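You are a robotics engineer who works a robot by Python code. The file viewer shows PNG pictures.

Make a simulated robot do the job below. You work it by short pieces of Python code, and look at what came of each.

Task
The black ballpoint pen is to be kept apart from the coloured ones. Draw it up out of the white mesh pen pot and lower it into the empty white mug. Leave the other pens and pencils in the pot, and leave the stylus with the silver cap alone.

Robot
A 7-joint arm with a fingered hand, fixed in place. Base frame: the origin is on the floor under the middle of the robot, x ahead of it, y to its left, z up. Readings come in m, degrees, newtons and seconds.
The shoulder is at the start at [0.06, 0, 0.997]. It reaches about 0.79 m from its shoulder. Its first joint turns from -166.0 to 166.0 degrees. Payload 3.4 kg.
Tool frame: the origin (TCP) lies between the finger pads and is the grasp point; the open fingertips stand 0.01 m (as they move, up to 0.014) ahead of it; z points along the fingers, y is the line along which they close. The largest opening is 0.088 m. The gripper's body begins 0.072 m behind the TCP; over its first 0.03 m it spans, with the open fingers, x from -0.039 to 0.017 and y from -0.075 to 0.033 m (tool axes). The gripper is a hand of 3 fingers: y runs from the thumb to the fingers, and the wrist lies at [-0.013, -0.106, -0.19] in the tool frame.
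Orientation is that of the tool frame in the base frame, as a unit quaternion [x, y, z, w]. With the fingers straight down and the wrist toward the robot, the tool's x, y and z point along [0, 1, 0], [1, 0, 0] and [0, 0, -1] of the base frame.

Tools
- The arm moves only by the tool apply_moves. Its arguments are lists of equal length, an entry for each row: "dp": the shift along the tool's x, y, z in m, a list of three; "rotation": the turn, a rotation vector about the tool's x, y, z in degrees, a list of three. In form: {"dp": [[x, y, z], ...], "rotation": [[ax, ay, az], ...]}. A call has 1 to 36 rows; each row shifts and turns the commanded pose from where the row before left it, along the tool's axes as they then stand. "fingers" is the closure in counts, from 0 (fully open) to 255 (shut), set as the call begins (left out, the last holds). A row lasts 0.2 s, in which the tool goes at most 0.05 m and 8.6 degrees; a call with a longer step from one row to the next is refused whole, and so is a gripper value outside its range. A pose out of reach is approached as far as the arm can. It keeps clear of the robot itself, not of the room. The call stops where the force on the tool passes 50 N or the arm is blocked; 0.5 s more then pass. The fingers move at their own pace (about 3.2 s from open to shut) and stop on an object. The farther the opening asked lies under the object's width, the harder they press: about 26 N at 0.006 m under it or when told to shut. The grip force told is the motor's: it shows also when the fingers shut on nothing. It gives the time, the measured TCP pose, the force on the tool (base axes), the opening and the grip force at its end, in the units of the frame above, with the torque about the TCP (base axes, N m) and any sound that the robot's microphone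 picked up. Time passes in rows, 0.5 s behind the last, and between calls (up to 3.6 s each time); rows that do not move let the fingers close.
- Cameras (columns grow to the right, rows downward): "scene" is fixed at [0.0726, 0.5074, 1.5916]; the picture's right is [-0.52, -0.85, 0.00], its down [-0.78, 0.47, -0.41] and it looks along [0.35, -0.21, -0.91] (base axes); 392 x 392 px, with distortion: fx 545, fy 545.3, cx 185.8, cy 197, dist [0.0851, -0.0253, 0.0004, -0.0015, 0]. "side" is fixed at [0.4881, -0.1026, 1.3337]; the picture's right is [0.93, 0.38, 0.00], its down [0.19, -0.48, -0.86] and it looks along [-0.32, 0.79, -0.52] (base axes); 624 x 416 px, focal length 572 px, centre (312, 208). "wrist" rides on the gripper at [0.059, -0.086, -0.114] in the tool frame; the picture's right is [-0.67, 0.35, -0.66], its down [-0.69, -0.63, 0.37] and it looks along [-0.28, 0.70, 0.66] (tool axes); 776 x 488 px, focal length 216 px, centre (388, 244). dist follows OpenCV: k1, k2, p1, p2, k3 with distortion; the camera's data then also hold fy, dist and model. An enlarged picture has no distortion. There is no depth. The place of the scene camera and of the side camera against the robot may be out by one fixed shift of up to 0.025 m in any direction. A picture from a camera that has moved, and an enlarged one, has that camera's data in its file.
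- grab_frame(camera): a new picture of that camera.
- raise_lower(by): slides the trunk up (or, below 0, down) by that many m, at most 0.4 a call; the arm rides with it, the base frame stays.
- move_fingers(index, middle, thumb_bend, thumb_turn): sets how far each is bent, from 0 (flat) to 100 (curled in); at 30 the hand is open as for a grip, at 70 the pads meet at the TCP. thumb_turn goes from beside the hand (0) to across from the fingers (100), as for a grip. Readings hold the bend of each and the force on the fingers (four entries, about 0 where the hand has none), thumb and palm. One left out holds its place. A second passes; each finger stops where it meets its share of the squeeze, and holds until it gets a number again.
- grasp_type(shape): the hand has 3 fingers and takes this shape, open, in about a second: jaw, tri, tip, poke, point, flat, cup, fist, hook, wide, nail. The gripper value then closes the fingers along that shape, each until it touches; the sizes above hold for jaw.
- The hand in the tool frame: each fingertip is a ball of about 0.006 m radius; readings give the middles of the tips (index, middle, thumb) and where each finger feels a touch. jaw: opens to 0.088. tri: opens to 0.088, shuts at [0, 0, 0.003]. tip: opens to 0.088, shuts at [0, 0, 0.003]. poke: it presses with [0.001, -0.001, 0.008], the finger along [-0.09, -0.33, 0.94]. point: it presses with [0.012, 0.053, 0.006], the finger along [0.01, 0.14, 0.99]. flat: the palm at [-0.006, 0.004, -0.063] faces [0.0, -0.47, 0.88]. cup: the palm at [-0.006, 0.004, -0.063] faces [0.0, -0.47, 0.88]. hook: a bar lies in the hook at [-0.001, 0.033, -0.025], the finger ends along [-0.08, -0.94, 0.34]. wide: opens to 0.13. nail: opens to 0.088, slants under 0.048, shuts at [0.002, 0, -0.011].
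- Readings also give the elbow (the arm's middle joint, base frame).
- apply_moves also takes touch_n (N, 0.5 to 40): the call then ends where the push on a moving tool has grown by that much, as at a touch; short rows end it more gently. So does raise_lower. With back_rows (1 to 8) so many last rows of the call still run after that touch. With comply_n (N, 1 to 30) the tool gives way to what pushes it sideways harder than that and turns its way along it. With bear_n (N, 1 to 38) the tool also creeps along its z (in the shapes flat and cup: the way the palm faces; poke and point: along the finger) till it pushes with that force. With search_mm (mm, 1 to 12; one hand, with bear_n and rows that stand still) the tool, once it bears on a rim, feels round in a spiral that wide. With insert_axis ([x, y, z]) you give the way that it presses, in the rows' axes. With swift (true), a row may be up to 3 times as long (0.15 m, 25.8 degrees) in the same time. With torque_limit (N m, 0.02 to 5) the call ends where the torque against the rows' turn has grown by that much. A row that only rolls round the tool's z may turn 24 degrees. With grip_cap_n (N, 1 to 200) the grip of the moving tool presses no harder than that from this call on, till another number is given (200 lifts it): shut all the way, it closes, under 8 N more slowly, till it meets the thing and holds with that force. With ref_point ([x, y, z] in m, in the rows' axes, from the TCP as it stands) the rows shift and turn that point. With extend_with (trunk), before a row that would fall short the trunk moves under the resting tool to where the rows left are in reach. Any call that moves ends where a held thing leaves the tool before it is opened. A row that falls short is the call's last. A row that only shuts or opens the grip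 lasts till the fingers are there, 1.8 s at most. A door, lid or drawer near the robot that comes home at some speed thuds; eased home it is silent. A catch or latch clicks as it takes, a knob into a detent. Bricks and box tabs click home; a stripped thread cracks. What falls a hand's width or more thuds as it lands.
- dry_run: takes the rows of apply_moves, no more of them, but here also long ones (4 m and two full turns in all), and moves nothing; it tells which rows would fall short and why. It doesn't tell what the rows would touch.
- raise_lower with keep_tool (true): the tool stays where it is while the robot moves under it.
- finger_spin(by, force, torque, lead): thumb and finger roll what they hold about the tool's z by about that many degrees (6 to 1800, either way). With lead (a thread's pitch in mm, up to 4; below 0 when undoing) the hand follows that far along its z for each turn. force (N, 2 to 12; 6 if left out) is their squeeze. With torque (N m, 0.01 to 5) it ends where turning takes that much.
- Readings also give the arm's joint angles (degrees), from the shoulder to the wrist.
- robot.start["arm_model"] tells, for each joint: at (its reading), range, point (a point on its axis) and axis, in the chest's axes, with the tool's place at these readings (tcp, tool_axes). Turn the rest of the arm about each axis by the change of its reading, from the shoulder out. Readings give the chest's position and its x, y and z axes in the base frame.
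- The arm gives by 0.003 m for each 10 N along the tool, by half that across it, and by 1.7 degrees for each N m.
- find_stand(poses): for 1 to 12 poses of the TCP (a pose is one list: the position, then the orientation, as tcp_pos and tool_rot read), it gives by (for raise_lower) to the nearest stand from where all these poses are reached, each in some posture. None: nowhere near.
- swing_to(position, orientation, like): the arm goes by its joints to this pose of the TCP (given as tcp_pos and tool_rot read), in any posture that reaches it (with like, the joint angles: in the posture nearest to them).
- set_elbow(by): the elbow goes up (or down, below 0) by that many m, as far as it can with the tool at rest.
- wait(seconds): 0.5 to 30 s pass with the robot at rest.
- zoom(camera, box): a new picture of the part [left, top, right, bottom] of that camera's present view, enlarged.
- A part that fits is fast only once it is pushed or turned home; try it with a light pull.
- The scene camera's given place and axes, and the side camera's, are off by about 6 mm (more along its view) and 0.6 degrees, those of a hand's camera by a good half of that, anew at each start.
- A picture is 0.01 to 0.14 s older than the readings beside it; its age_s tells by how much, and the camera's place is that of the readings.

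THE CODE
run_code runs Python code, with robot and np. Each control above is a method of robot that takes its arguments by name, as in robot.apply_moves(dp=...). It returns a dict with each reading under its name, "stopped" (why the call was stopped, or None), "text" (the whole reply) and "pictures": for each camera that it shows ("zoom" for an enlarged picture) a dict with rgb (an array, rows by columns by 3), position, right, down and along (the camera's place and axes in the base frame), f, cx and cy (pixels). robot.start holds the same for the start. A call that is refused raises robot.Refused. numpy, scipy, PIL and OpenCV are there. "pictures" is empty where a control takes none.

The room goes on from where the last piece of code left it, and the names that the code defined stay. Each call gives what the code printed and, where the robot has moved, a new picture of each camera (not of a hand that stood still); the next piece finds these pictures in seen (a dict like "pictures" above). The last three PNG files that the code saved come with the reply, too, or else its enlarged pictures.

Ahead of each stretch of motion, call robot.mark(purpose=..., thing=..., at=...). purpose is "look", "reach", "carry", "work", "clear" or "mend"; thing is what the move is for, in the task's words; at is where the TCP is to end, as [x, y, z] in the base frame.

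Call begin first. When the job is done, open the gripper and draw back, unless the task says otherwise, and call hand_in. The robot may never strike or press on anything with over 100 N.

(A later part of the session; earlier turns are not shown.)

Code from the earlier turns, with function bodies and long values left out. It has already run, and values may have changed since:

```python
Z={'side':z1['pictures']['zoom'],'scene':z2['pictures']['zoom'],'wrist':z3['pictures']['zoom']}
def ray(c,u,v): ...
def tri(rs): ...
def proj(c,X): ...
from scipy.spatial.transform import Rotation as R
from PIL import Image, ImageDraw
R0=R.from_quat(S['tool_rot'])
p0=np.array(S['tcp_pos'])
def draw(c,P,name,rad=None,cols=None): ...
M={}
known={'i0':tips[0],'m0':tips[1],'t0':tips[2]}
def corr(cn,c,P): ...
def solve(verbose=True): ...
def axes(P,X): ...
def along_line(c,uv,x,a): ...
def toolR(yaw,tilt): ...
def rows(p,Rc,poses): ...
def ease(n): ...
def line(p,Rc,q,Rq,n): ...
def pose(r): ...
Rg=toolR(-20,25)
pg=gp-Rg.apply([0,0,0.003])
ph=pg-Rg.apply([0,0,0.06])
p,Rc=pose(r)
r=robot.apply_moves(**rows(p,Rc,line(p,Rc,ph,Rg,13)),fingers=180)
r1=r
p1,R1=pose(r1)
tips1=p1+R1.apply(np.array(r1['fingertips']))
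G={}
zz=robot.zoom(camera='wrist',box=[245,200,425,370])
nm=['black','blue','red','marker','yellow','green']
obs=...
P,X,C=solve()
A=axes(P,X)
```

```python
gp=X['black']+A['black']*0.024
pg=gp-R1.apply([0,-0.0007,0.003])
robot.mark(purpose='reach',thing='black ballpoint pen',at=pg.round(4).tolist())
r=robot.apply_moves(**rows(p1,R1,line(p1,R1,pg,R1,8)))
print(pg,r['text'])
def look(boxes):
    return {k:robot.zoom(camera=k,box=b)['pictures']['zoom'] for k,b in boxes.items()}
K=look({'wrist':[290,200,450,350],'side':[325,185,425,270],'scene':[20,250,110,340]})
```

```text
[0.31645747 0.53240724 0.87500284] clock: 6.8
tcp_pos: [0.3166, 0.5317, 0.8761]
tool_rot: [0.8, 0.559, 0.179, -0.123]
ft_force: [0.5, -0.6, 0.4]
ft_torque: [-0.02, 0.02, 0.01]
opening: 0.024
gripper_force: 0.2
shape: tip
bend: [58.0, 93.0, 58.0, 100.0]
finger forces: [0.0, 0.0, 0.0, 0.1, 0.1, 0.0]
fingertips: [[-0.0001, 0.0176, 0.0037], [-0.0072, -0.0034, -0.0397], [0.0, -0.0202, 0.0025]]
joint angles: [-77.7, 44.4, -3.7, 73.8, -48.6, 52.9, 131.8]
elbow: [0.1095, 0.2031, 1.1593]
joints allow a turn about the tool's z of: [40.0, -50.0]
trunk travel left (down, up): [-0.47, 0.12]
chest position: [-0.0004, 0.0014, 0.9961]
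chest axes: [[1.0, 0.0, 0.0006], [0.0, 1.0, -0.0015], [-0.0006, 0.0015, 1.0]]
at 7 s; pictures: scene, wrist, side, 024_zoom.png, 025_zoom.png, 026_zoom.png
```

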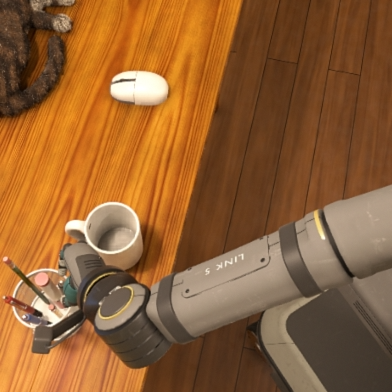

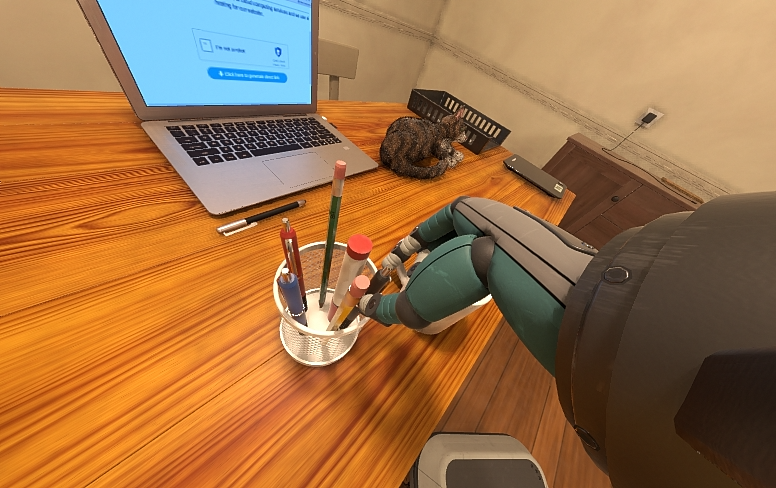

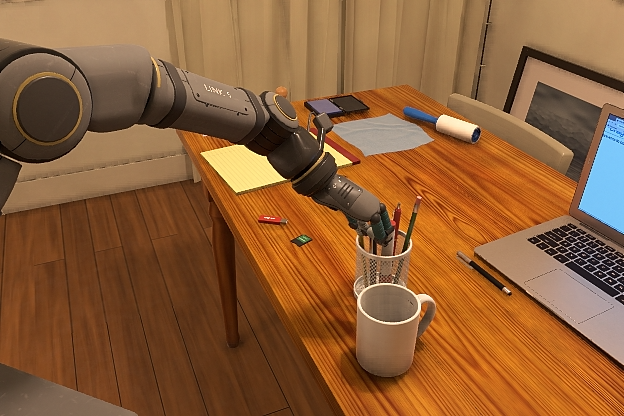

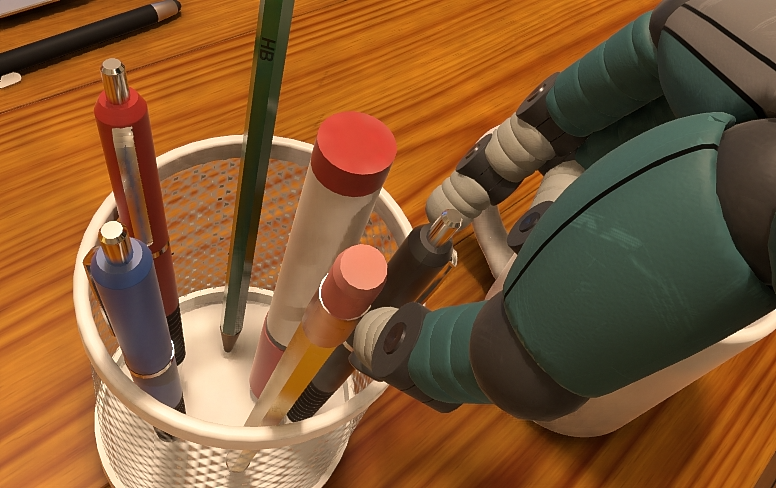

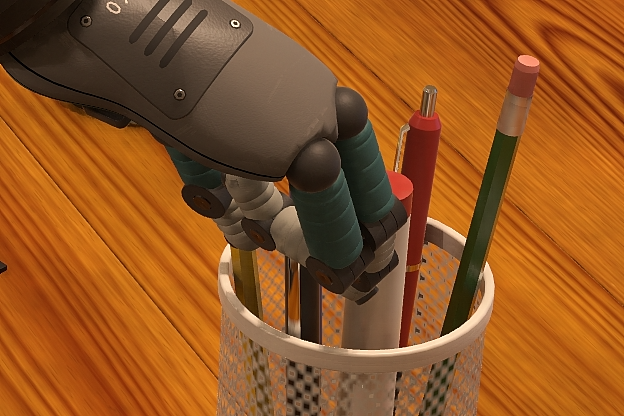

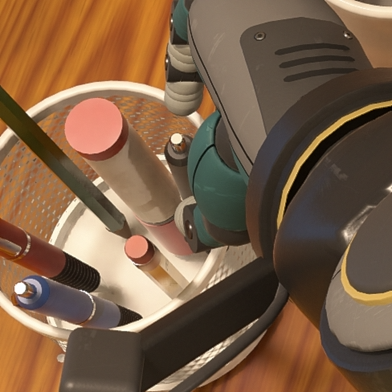

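```python
r=robot.apply_moves(dp=[[0,0,0]],rotation=[[0,0,0]],fingers=255,grip_cap_n=8)
print(r['text'])
K=look({'wrist':[290,200,450,350],'side':[325,185,425,270],'scene':[20,250,110,340]})
```

```text
clock: 8.5
tcp_pos: [0.3166, 0.5316, 0.8761]
tool_rot: [0.8, 0.559, 0.179, -0.123]
ft_force: [0.1, 0.1, 0.3]
mean force: [-0.11, 0.03, 0.08]
ft_torque: [0.02, -0.02, -0.02]
opening: 0.0002
gripper_force: 8.1
shape: tip
bend: [66.0, 97.0, 68.0, 100.0]
finger forces: [8.9, 0.0, 0.0, 0.0, 9.2, 0.0]
fingertips: [[0.0012, 0.007, 0.0033], [-0.0072, -0.0026, -0.046], [-0.0003, -0.0086, 0.0036]]
touch: [[0.0023, 0.0045, 0.0044], -, [0.0009, -0.005, 0.0034]]
joint angles: [-77.7, 44.4, -3.7, 73.8, -48.7, 52.8, 131.8]
elbow: [0.1095, 0.2031, 1.1593]
joints allow a turn about the tool's z of: [40.0, -50.0]
trunk travel left (down, up): [-0.47, 0.12]
chest position: [-0.0004, 0.0014, 0.9961]
chest axes: [[1.0, 0.0, 0.0006], [0.0, 1.0, -0.0015], [-0.0006, 0.0015, 1.0]]
at 8 s; pictures: scene, wrist, side, 029_zoom.png, 030_zoom.png, 031_zoom.png
```

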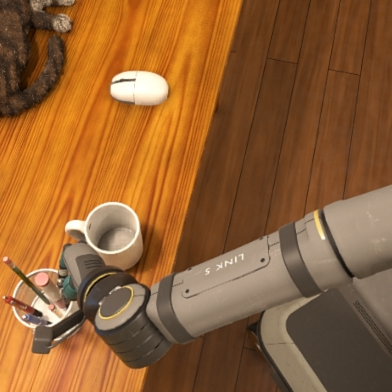

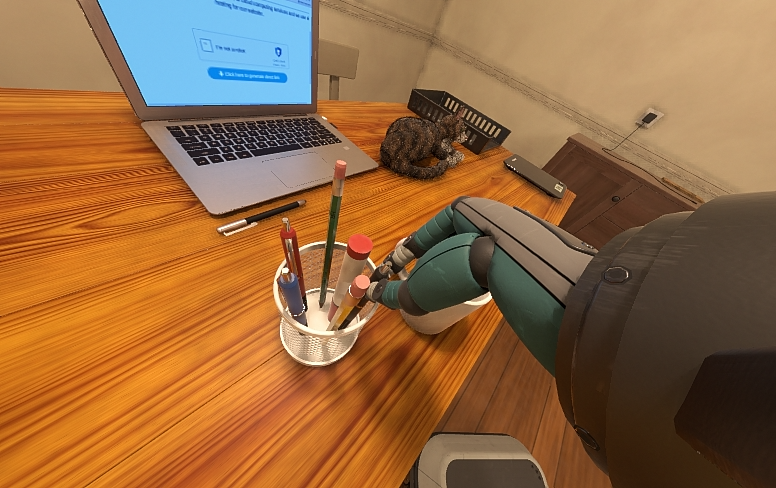

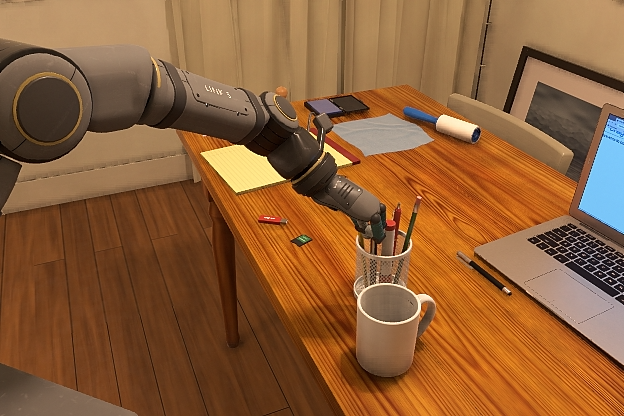

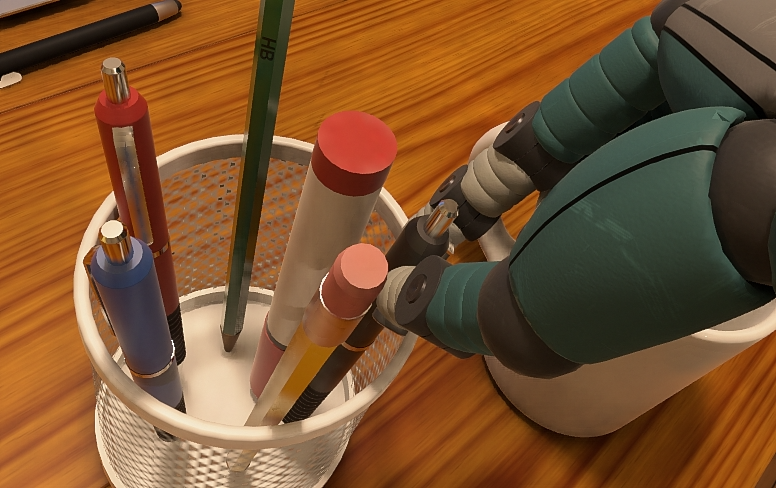

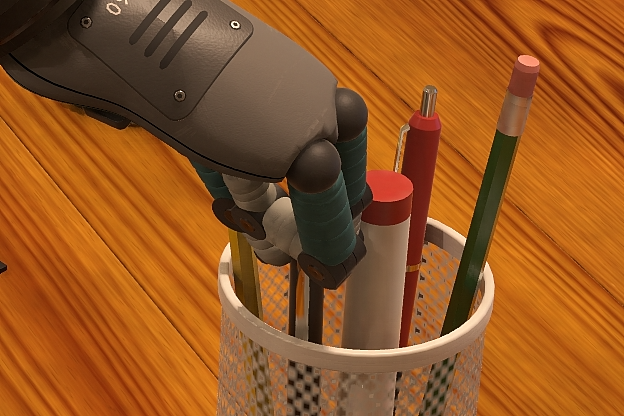

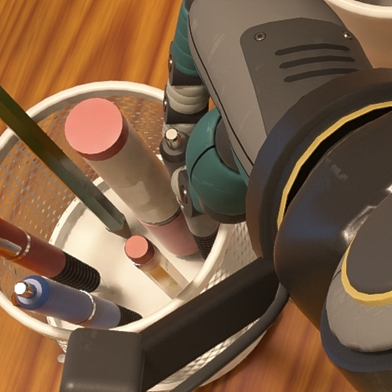

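```python
p,Rc=pose(r);p2,R2=p,Rc
pu=p+np.array([-0.03,-0.06,1])*0.12
robot.mark(purpose='carry',thing='black ballpoint pen',at=pu.round(4).tolist())
r=robot.apply_moves(**rows(p,Rc,line(p,Rc,pu,Rc,12)))
print(r['text'])
K=look({'wrist':[260,220,450,400],'side':[300,100,440,270],'scene':[0,250,110,360]})
```

```text
clock: 11.4
tcp_pos: [0.3124, 0.5245, 0.9957]
tool_rot: [0.8, 0.559, 0.179, -0.123]
ft_force: [-0.6, 0.3, 0.6]
ft_torque: [0.0, -0.01, 0.0]
opening: 0.0
gripper_force: 3.4
shape: tip
bend: [64.0, 98.0, 68.0, 100.0]
finger forces: [5.4, 0.0, 0.0, 0.1, 5.5, 0.0]
fingertips: [[0.0014, 0.0058, 0.0039], [-0.0066, -0.0028, -0.0476], [0.001, -0.0113, 0.0027]]
touch: [[0.0014, 0.0027, 0.004], -, [0.0009, -0.0064, 0.0042]]
joint angles: [-76.3, 35.0, -1.2, 66.6, -43.4, 65.0, 118.5]
elbow: [0.1038, 0.1712, 1.1932]
joints allow a turn about the tool's z of: [30.0, -80.0]
trunk travel left (down, up): [-0.47, 0.12]
chest position: [-0.0004, 0.0013, 0.9961]
chest axes: [[1.0, 0.0, 0.0006], [0.0, 1.0, -0.0014], [-0.0006, 0.0014, 1.0]]
at 11 s; pictures: scene, wrist, side, 034_zoom.png, 035_zoom.png, 036_zoom.png
```

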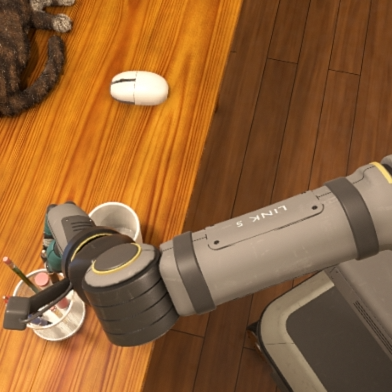

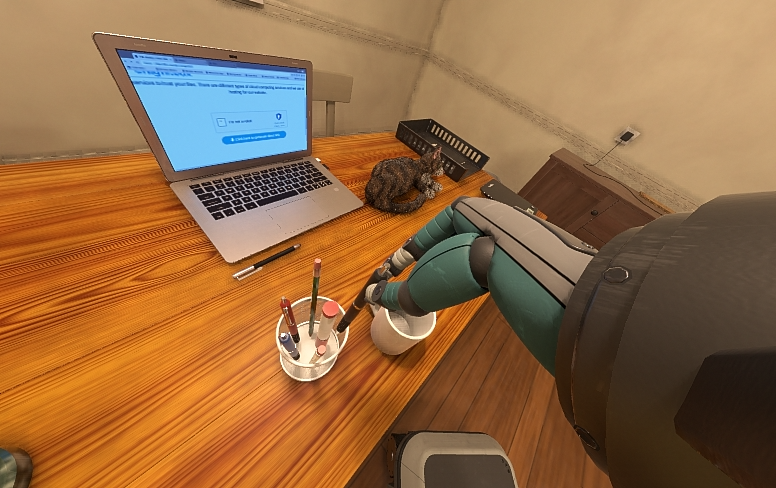

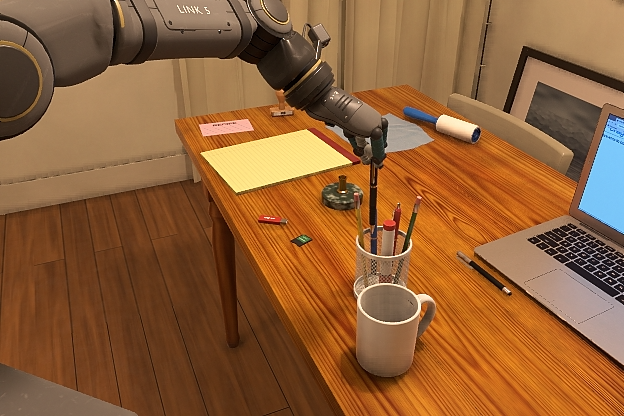

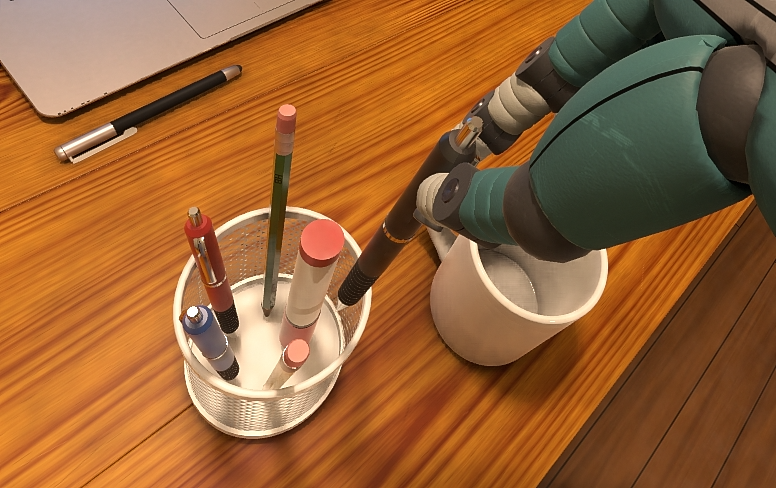

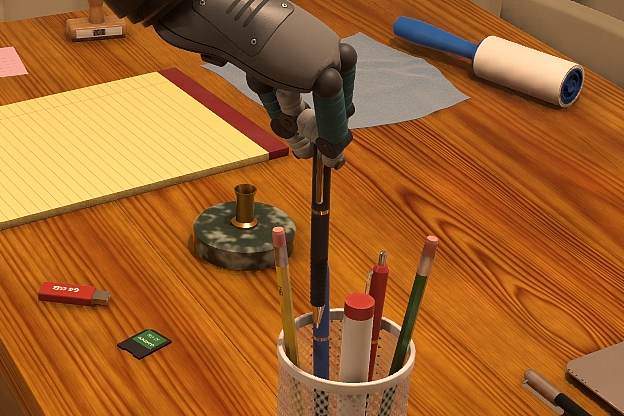

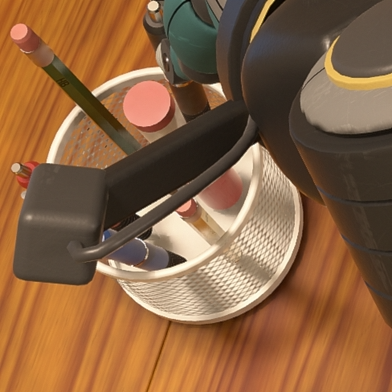

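```python
p,Rc=pose(r)
Kc={k:corr(k,K[k],P) for k in K}
tip,e=tri([ray(Kc['side'],317,329),ray(Kc['wrist'],338,308)]);print(tip,e)
top,e=tri([ray(Kc['scene'],153,6),ray(Kc['wrist'],476,122)]);print(top,e)
ring,e=tri([ray(Kc['side'],320,210),ray(Kc['wrist'],399,229)]);print(ring,e)
print(np.linalg.norm(top-tip),(tip-top)/np.linalg.norm(top-tip),(tip-ring)/np.linalg.norm(ring-tip))
tip_t=Rc.inv().apply(tip-p);print(tip_t,Rc.inv().apply(top-p),Rc.inv().apply(ring-p))
# mug floor from the scene picture
c=corr('scene',M['scene'],P)
for z in(0.752,0.756,0.76,0.764):
    o=[]
    for uv in[(165,235),(185,193),(220,170),(265,163),(300,171),(325,190)]:
        q,d=ray(c,*uv);q=q+d*(z-q[2])/d[2];o.append(np.linalg.norm(q[:2]-C['mug'][:2]))
    print(z,np.round(o,4))
print(proj(Kc['wrist'],C['mug'][:3]+0.0375*np.array([[np.cos(a),np.sin(a),0] for a in np.radians([90,135,180,225,270])])))
```

```text
[0.3133121  0.54022144 0.8722902 ] [array([0.0004, 0.0002, 0.0001]), array([-0.0004, -0.0002, -0.0001])]
[0.31453729 0.52674266 1.01140736] [array([0.0002, 0.0002, 0.0001]), array([-0.0002, -0.0002, -0.0001])]
[0.31229708 0.53295803 0.95405807] [array([-0., -0., -0.]), array([0., 0., 0.])]
0.13977396849927848 [-0.00876547  0.09643265 -0.99530091] [ 0.01236377  0.08847442 -0.99600171]
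[-0.03867636 -0.00497071  0.11814146] [ 0.00923273  0.00128589 -0.01301622] [-0.0104958  -0.00314922  0.04105508]
0.752 [0.0351 0.037  0.0367 0.036  0.0358 0.0347]
0.756 [0.0342 0.0355 0.0351 0.0345 0.0345 0.0339]
0.76 [0.0333 0.0341 0.0334 0.033  0.0334 0.0332]
0.764 [0.0324 0.0326 0.0318 0.0315 0.0322 0.0325]
[[474.41005114 235.81068413]
 [494.53146868 289.60360483]
 [545.31720129 318.83418492]
 [591.47570712 302.76399958]
 [604.10156099 256.08395674]]
at 11 s; pictures: none, as the robot has not moved
```

```python
from math import comb
mc=C['mug'][:2]
ax=(tip-ring)/np.linalg.norm(tip-ring)*0.5+(tip-top)/np.linalg.norm(tip-top)*0.5;ax/=np.linalg.norm(ax)
u=np.array([-0.2,-0.98,0]);u/=np.linalg.norm(u);t=np.radians(14.5)
ax2=-u*np.sin(t)+np.array([0,0,-np.cos(t)])
w=np.cross(ax,ax2);w*=np.arcsin(np.linalg.norm(w))/np.linalg.norm(w)
B=np.array([tip,np.r_[(tip[:2]+mc)/2,0.882],np.r_[mc,0.89],np.r_[mc,0.87],np.r_[mc,0.768]])
s=np.linspace(0,1,400)[:,None]
cur=sum(comb(4,i)*s**i*(1-s)**(4-i)*B[i] for i in range(5))
L=np.r_[0,np.cumsum(np.linalg.norm(np.diff(cur,axis=0),axis=1))];L/=L[-1]
rad=np.linalg.norm(cur[:,:2]-mc,axis=1)
zmin=cur[rad>0.027,2].min();print('lowest tip outside the mug mouth',zmin);assert zmin>0.865
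poses=[]
for e in ease(19):
    q=np.array([np.interp(e,L,cur[:,i]) for i in range(3)])
    k=np.clip((e-0.25)/0.75,0,1);Rq=R.from_rotvec(w*k)*Rc
    poses.append((q-Rq.apply(tip_t),Rq))
pe,Re=poses[-1]
d=robot.dry_run(**rows(p,Rc,poses))['text'];print(d);assert 'every row is in reach' in d
robot.mark(purpose='carry',thing='black ballpoint pen',at=(pe+[0,0,-0.011]).round(4).tolist())
r=robot.apply_moves(**rows(p,Rc,poses));print(r['text'])
if r['stopped'] is None and r['finger forces'][0]>1:
    p,Rc=pose(r)
    r=robot.apply_moves(**rows(p,Rc,[(p+[0,0,-0.0025*i],Rc) for i in range(1,7)]),touch_n=1.2);print(r['text'])
p,Rc=pose(r);print('tip',p+Rc.apply(tip_t))
K=look({'wrist':[260,220,450,400],'side':[320,230,460,385],'scene':[60,180,160,280]})
```

```text
lowest tip outside the mug mouth 0.872290203794548
every row is in reach
fingertips at the last pose, as now bent (base frame): [[0.367, 0.404, 0.884], [0.346, 0.374, 0.921], [0.351, 0.409, 0.884]]
clock: 15.7
tcp_pos: [0.3596, 0.4036, 0.8858]
tool_rot: [0.785, 0.544, 0.24, -0.173]
ft_force: [0.9, -1.1, -0.4]
ft_torque: [0.01, -0.02, -0.02]
opening: 0.0
gripper_force: 4.0
shape: tip
bend: [64.0, 98.0, 68.0, 100.0]
finger forces: [5.8, 0.0, 0.0, 0.0, 5.8, 0.0]
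fingertips: [[0.0014, 0.0058, 0.0039], [-0.0064, -0.0024, -0.046], [0.0005, -0.0116, 0.0028]]
touch: [[0.0023, 0.0032, 0.0037], -, [0.0024, -0.0053, 0.0041]]
joint angles: [-74.8, 20.3, -12.3, 114.7, -74.2, 30.5, 158.8]
elbow: [0.0978, 0.1132, 1.2307]
joints allow a turn about the tool's z of: [140.0, -10.0]
trunk travel left (down, up): [-0.47, 0.12]
chest position: [-0.0004, 0.0011, 0.9961]
chest axes: [[1.0, 0.0, 0.0006], [0.0, 1.0, -0.0012], [-0.0006, 0.0012, 1.0]]
clock: 17.6
tcp_pos: [0.3592, 0.4043, 0.8754]
tool_rot: [0.785, 0.544, 0.24, -0.173]
ft_force: [0.1, -0.7, 0.7]
ft_torque: [-0.01, -0.01, 0.02]
opening: 0.0
gripper_force: 4.1
shape: tip
bend: [64.0, 98.0, 68.0, 100.0]
finger forces: [6.0, 0.0, 0.0, 0.1, 6.1, 0.0]
fingertips: [[0.0014, 0.0058, 0.0039], [-0.0064, -0.0024, -0.046], [0.0009, -0.0103, 0.0029]]
touch: [[0.0016, 0.0038, 0.0035], -, [0.0018, -0.0058, 0.0026]]
joint angles: [-75.3, 22.0, -12.7, 114.9, -76.6, 29.9, 162.2]
elbow: [0.1001, 0.1208, 1.2261]
joints allow a turn about the tool's z of: [140.0, -10.0]
trunk travel left (down, up): [-0.47, 0.12]
chest position: [-0.0004, 0.001, 0.9961]
chest axes: [[1.0, 0.0, 0.0006], [0.0, 1.0, -0.0011], [-0.0006, 0.0011, 1.0]]
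stopped in row 6: the force on the tool changed by as much as was asked; the commanded pose now lies on the row's line, as far along as the tool got
tip [0.36550505 0.43915689 0.75613887]
at 18 s; pictures: scene, wrist, side, 041_zoom.png, 042_zoom.png, 043_zoom.png
```

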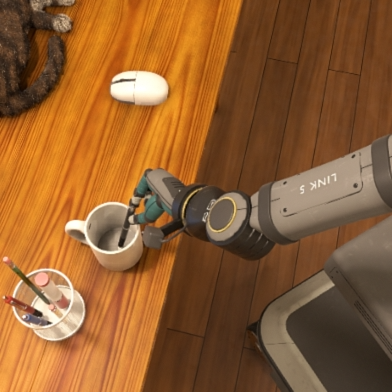

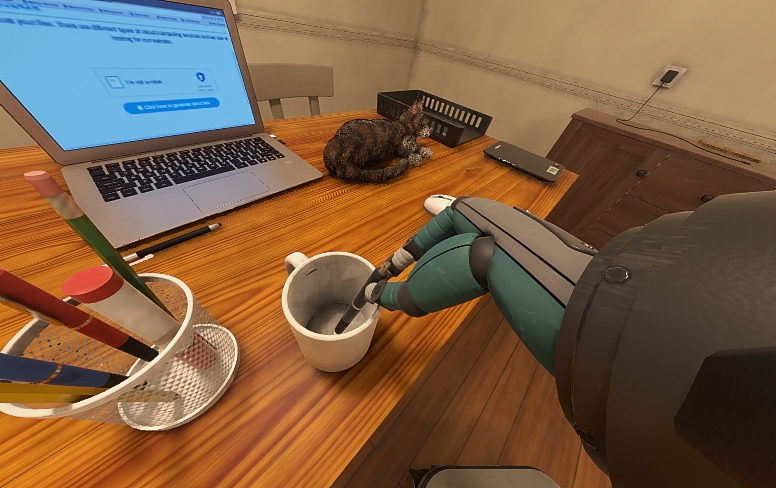

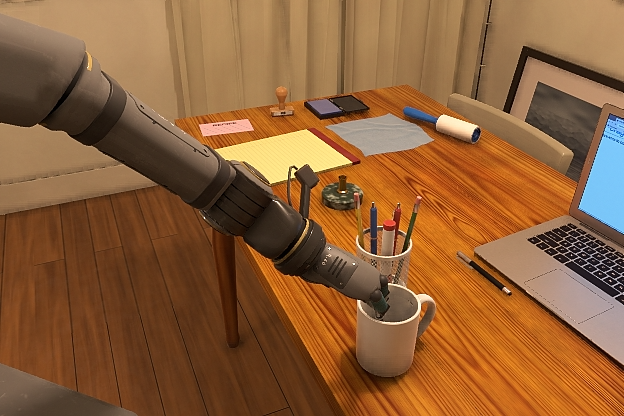

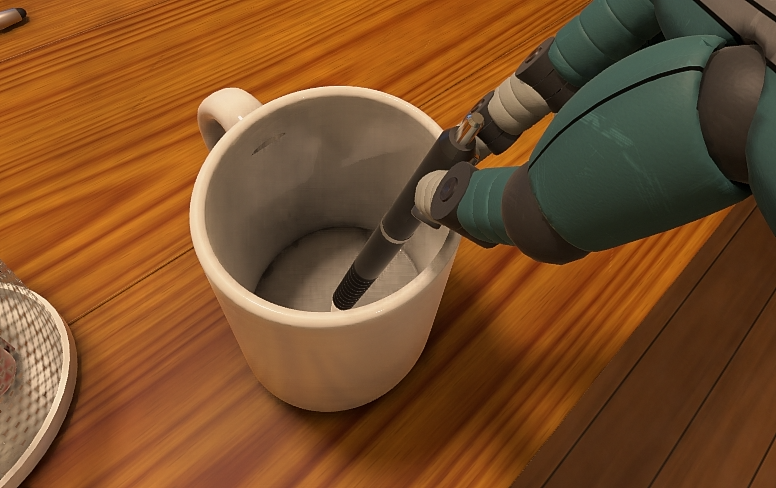

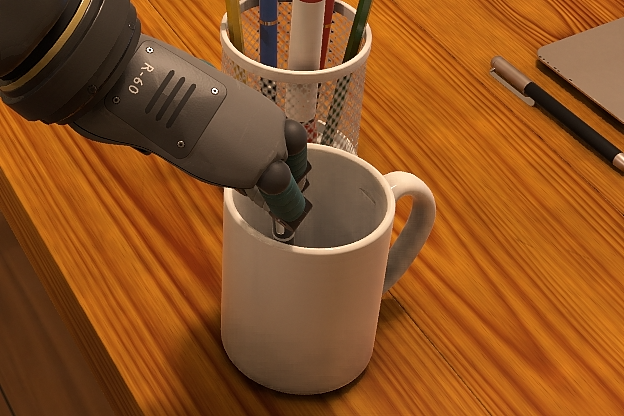

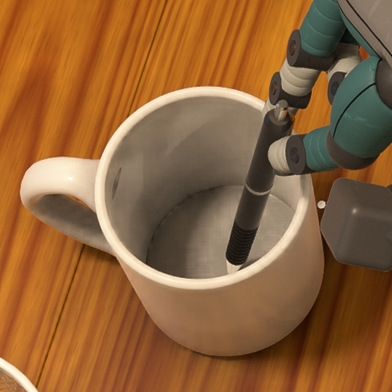

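```python
p,Rc=pose(r)
pb=p+Rc.apply([0,0,-0.12])+[0,0,0.02]
robot.mark(purpose='clear',thing='black ballpoint pen',at=pb.round(4).tolist())
poses=[(p+Rc.apply([0,0,-0.12])*e+np.array([0,0,0.02])*e*e,Rc) for e in ease(9)]
d=robot.dry_run(**rows(p,Rc,poses))['text'];print(d);assert 'every row is in reach' in d
r=robot.apply_moves(dp=[[0,0,0]],rotation=[[0,0,0]],fingers=170);print(r['text'])
assert r['opening']>0.018
r=robot.apply_moves(**rows(p,Rc,poses),fingers=0);print(r['text'])
K=look({'wrist':[120,250,400,450],'side':[320,180,530,385],'scene':[0,190,160,350]})
```

```text
every row is in reach
fingertips at the last pose, as now bent (base frame): [[0.344, 0.34, 0.991], [0.324, 0.311, 1.027], [0.329, 0.345, 0.992]]
clock: 19.3
tcp_pos: [0.3593, 0.4045, 0.8753]
tool_rot: [0.785, 0.544, 0.24, -0.173]
ft_force: [0.6, 0.3, 0.1]
mean force: [0.1, 0.06, 0.15]
ft_torque: [0.0, -0.02, 0.0]
opening: 0.0299
gripper_force: 0.1
shape: tip
bend: [55.0, 93.0, 56.0, 100.0]
finger forces: [0.0, 0.0, 0.1, 0.0, 0.0, 0.1]
fingertips: [[0.0005, 0.022, 0.0041], [-0.0072, -0.0031, -0.0405], [-0.0003, -0.0223, 0.0032]]
joint angles: [-75.3, 22.0, -12.7, 114.9, -76.6, 29.9, 162.2]
elbow: [0.1001, 0.1208, 1.2261]
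joints allow a turn about the tool's z of: [140.0, -10.0]
trunk travel left (down, up): [-0.47, 0.12]
chest position: [-0.0004, 0.0011, 0.9961]
chest axes: [[1.0, 0.0, 0.0006], [0.0, 1.0, -0.0012], [-0.0006, 0.0012, 1.0]]
clock: 21.7
tcp_pos: [0.3379, 0.3399, 0.9931]
tool_rot: [0.785, 0.544, 0.24, -0.173]
ft_force: [0.0, 0.1, -0.2]
ft_torque: [-0.02, -0.03, 0.02]
opening: 0.0831
gripper_force: 0.0
shape: tip
bend: [30.0, 93.0, 34.0, 98.0]
finger forces: [0.1, 0.0, 0.0, 0.1, 0.0, 0.0]
fingertips: [[-0.0006, 0.0498, 0.0023], [-0.0072, -0.0031, -0.0405], [-0.0003, -0.0495, 0.0009]]
joint angles: [-72.9, -5.6, -10.4, 123.5, -58.6, 39.7, 134.2]
elbow: [0.0692, 0.0066, 1.2593]
joints allow a turn about the tool's z of: [150.0, -40.0]
trunk travel left (down, up): [-0.47, 0.12]
chest position: [-0.0005, 0.0008, 0.9961]
chest axes: [[1.0, 0.0, 0.0007], [0.0, 1.0, -0.0009], [-0.0007, 0.0009, 1.0]]
at 22 s; pictures: scene, wrist, side, 048_zoom.png, 049_zoom.png, 050_zoom.png
```

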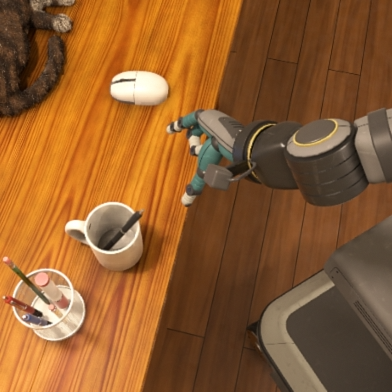

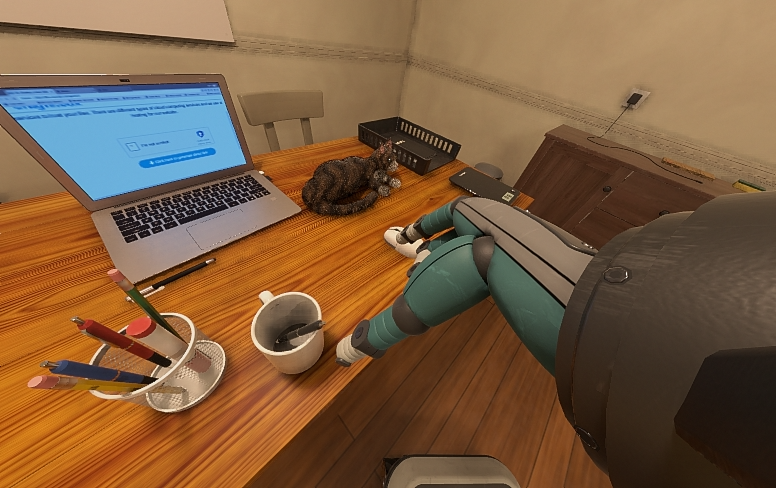

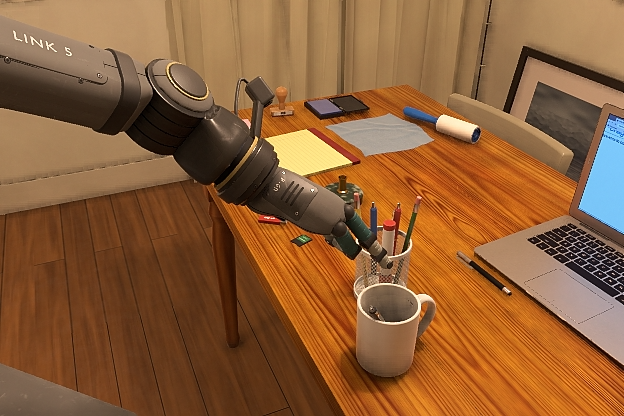

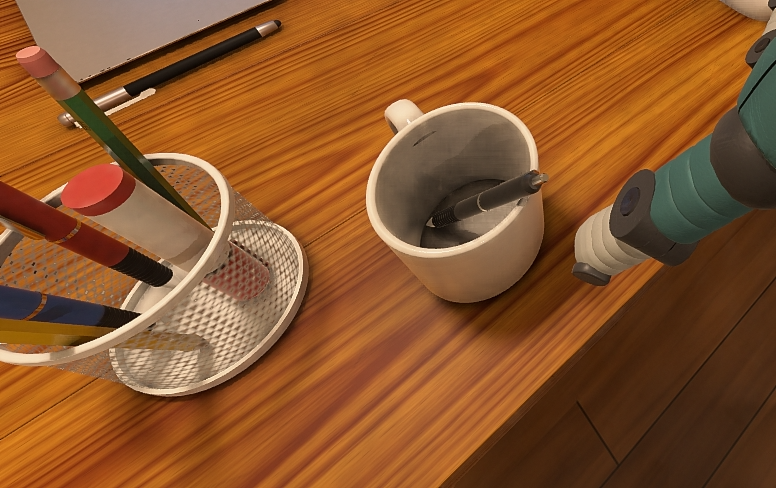

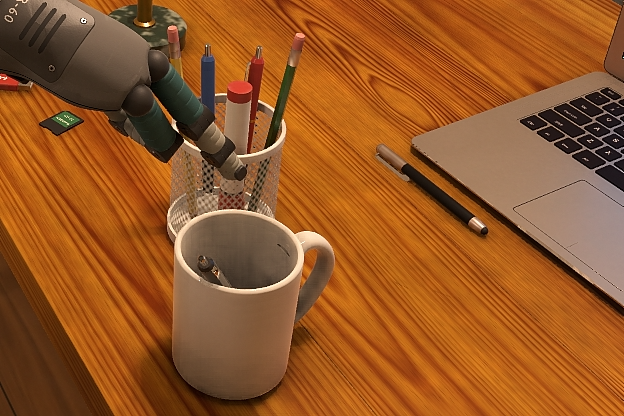

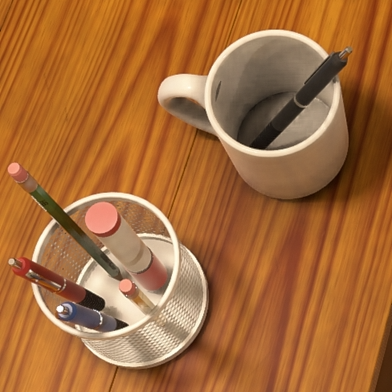

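```python
r=robot.wait(seconds=1.0);print(r['text'])
K2=look({'scene':[0,190,160,350]})
```

```text
clock: 22.7
tcp_pos: [0.3374, 0.3395, 0.9933]
tool_rot: [0.785, 0.544, 0.24, -0.173]
ft_force: [-0.1, 0.4, -1.7]
mean force: [-0.23, 0.21, 0.37]
ft_torque: [-0.01, -0.01, 0.0]
opening: 0.0831
gripper_force: 0.0
shape: tip
bend: [30.0, 93.0, 34.0, 98.0]
finger forces: [0.0, 0.1, 0.0, 0.1, 0.0, 0.0]
fingertips: [[-0.0006, 0.0498, 0.0023], [-0.0072, -0.0031, -0.0405], [-0.0003, -0.0495, 0.0009]]
joint angles: [-73.0, -5.7, -10.4, 123.6, -58.6, 39.8, 134.3]
elbow: [0.0654, 0.0055, 1.2607]
trunk travel left (down, up): [-0.47, 0.12]
chest position: [-0.0005, 0.0008, 0.9961]
chest axes: [[1.0, 0.0, 0.0007], [0.0, 1.0, -0.0009], [-0.0007, 0.0009, 1.0]]
at 23 s; pictures: scene, wrist, side, 053_zoom.png
```

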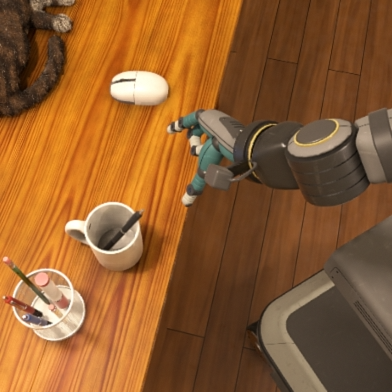

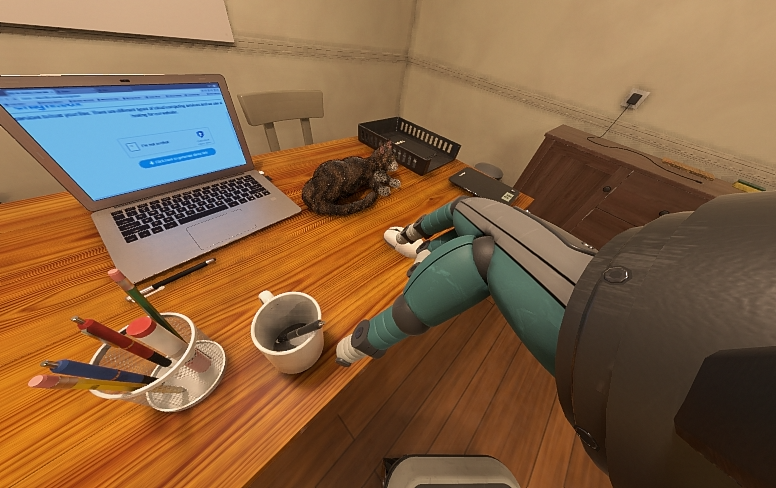

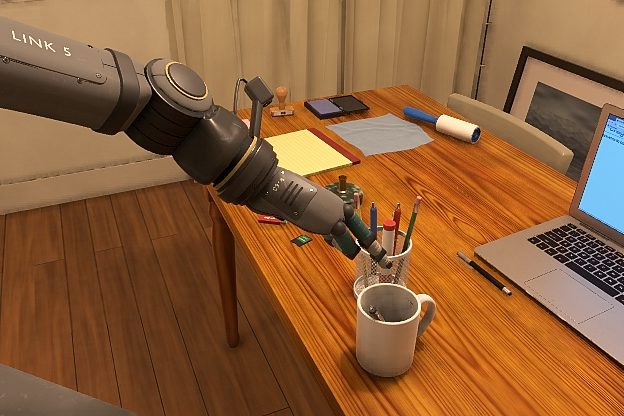

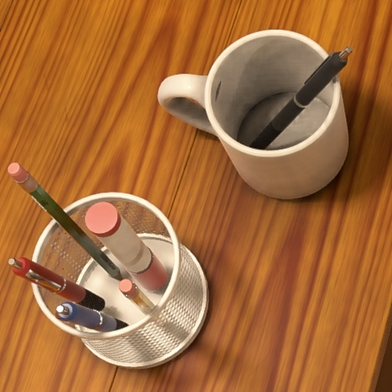

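Request:
hand_in()

```text
Handed in.
```

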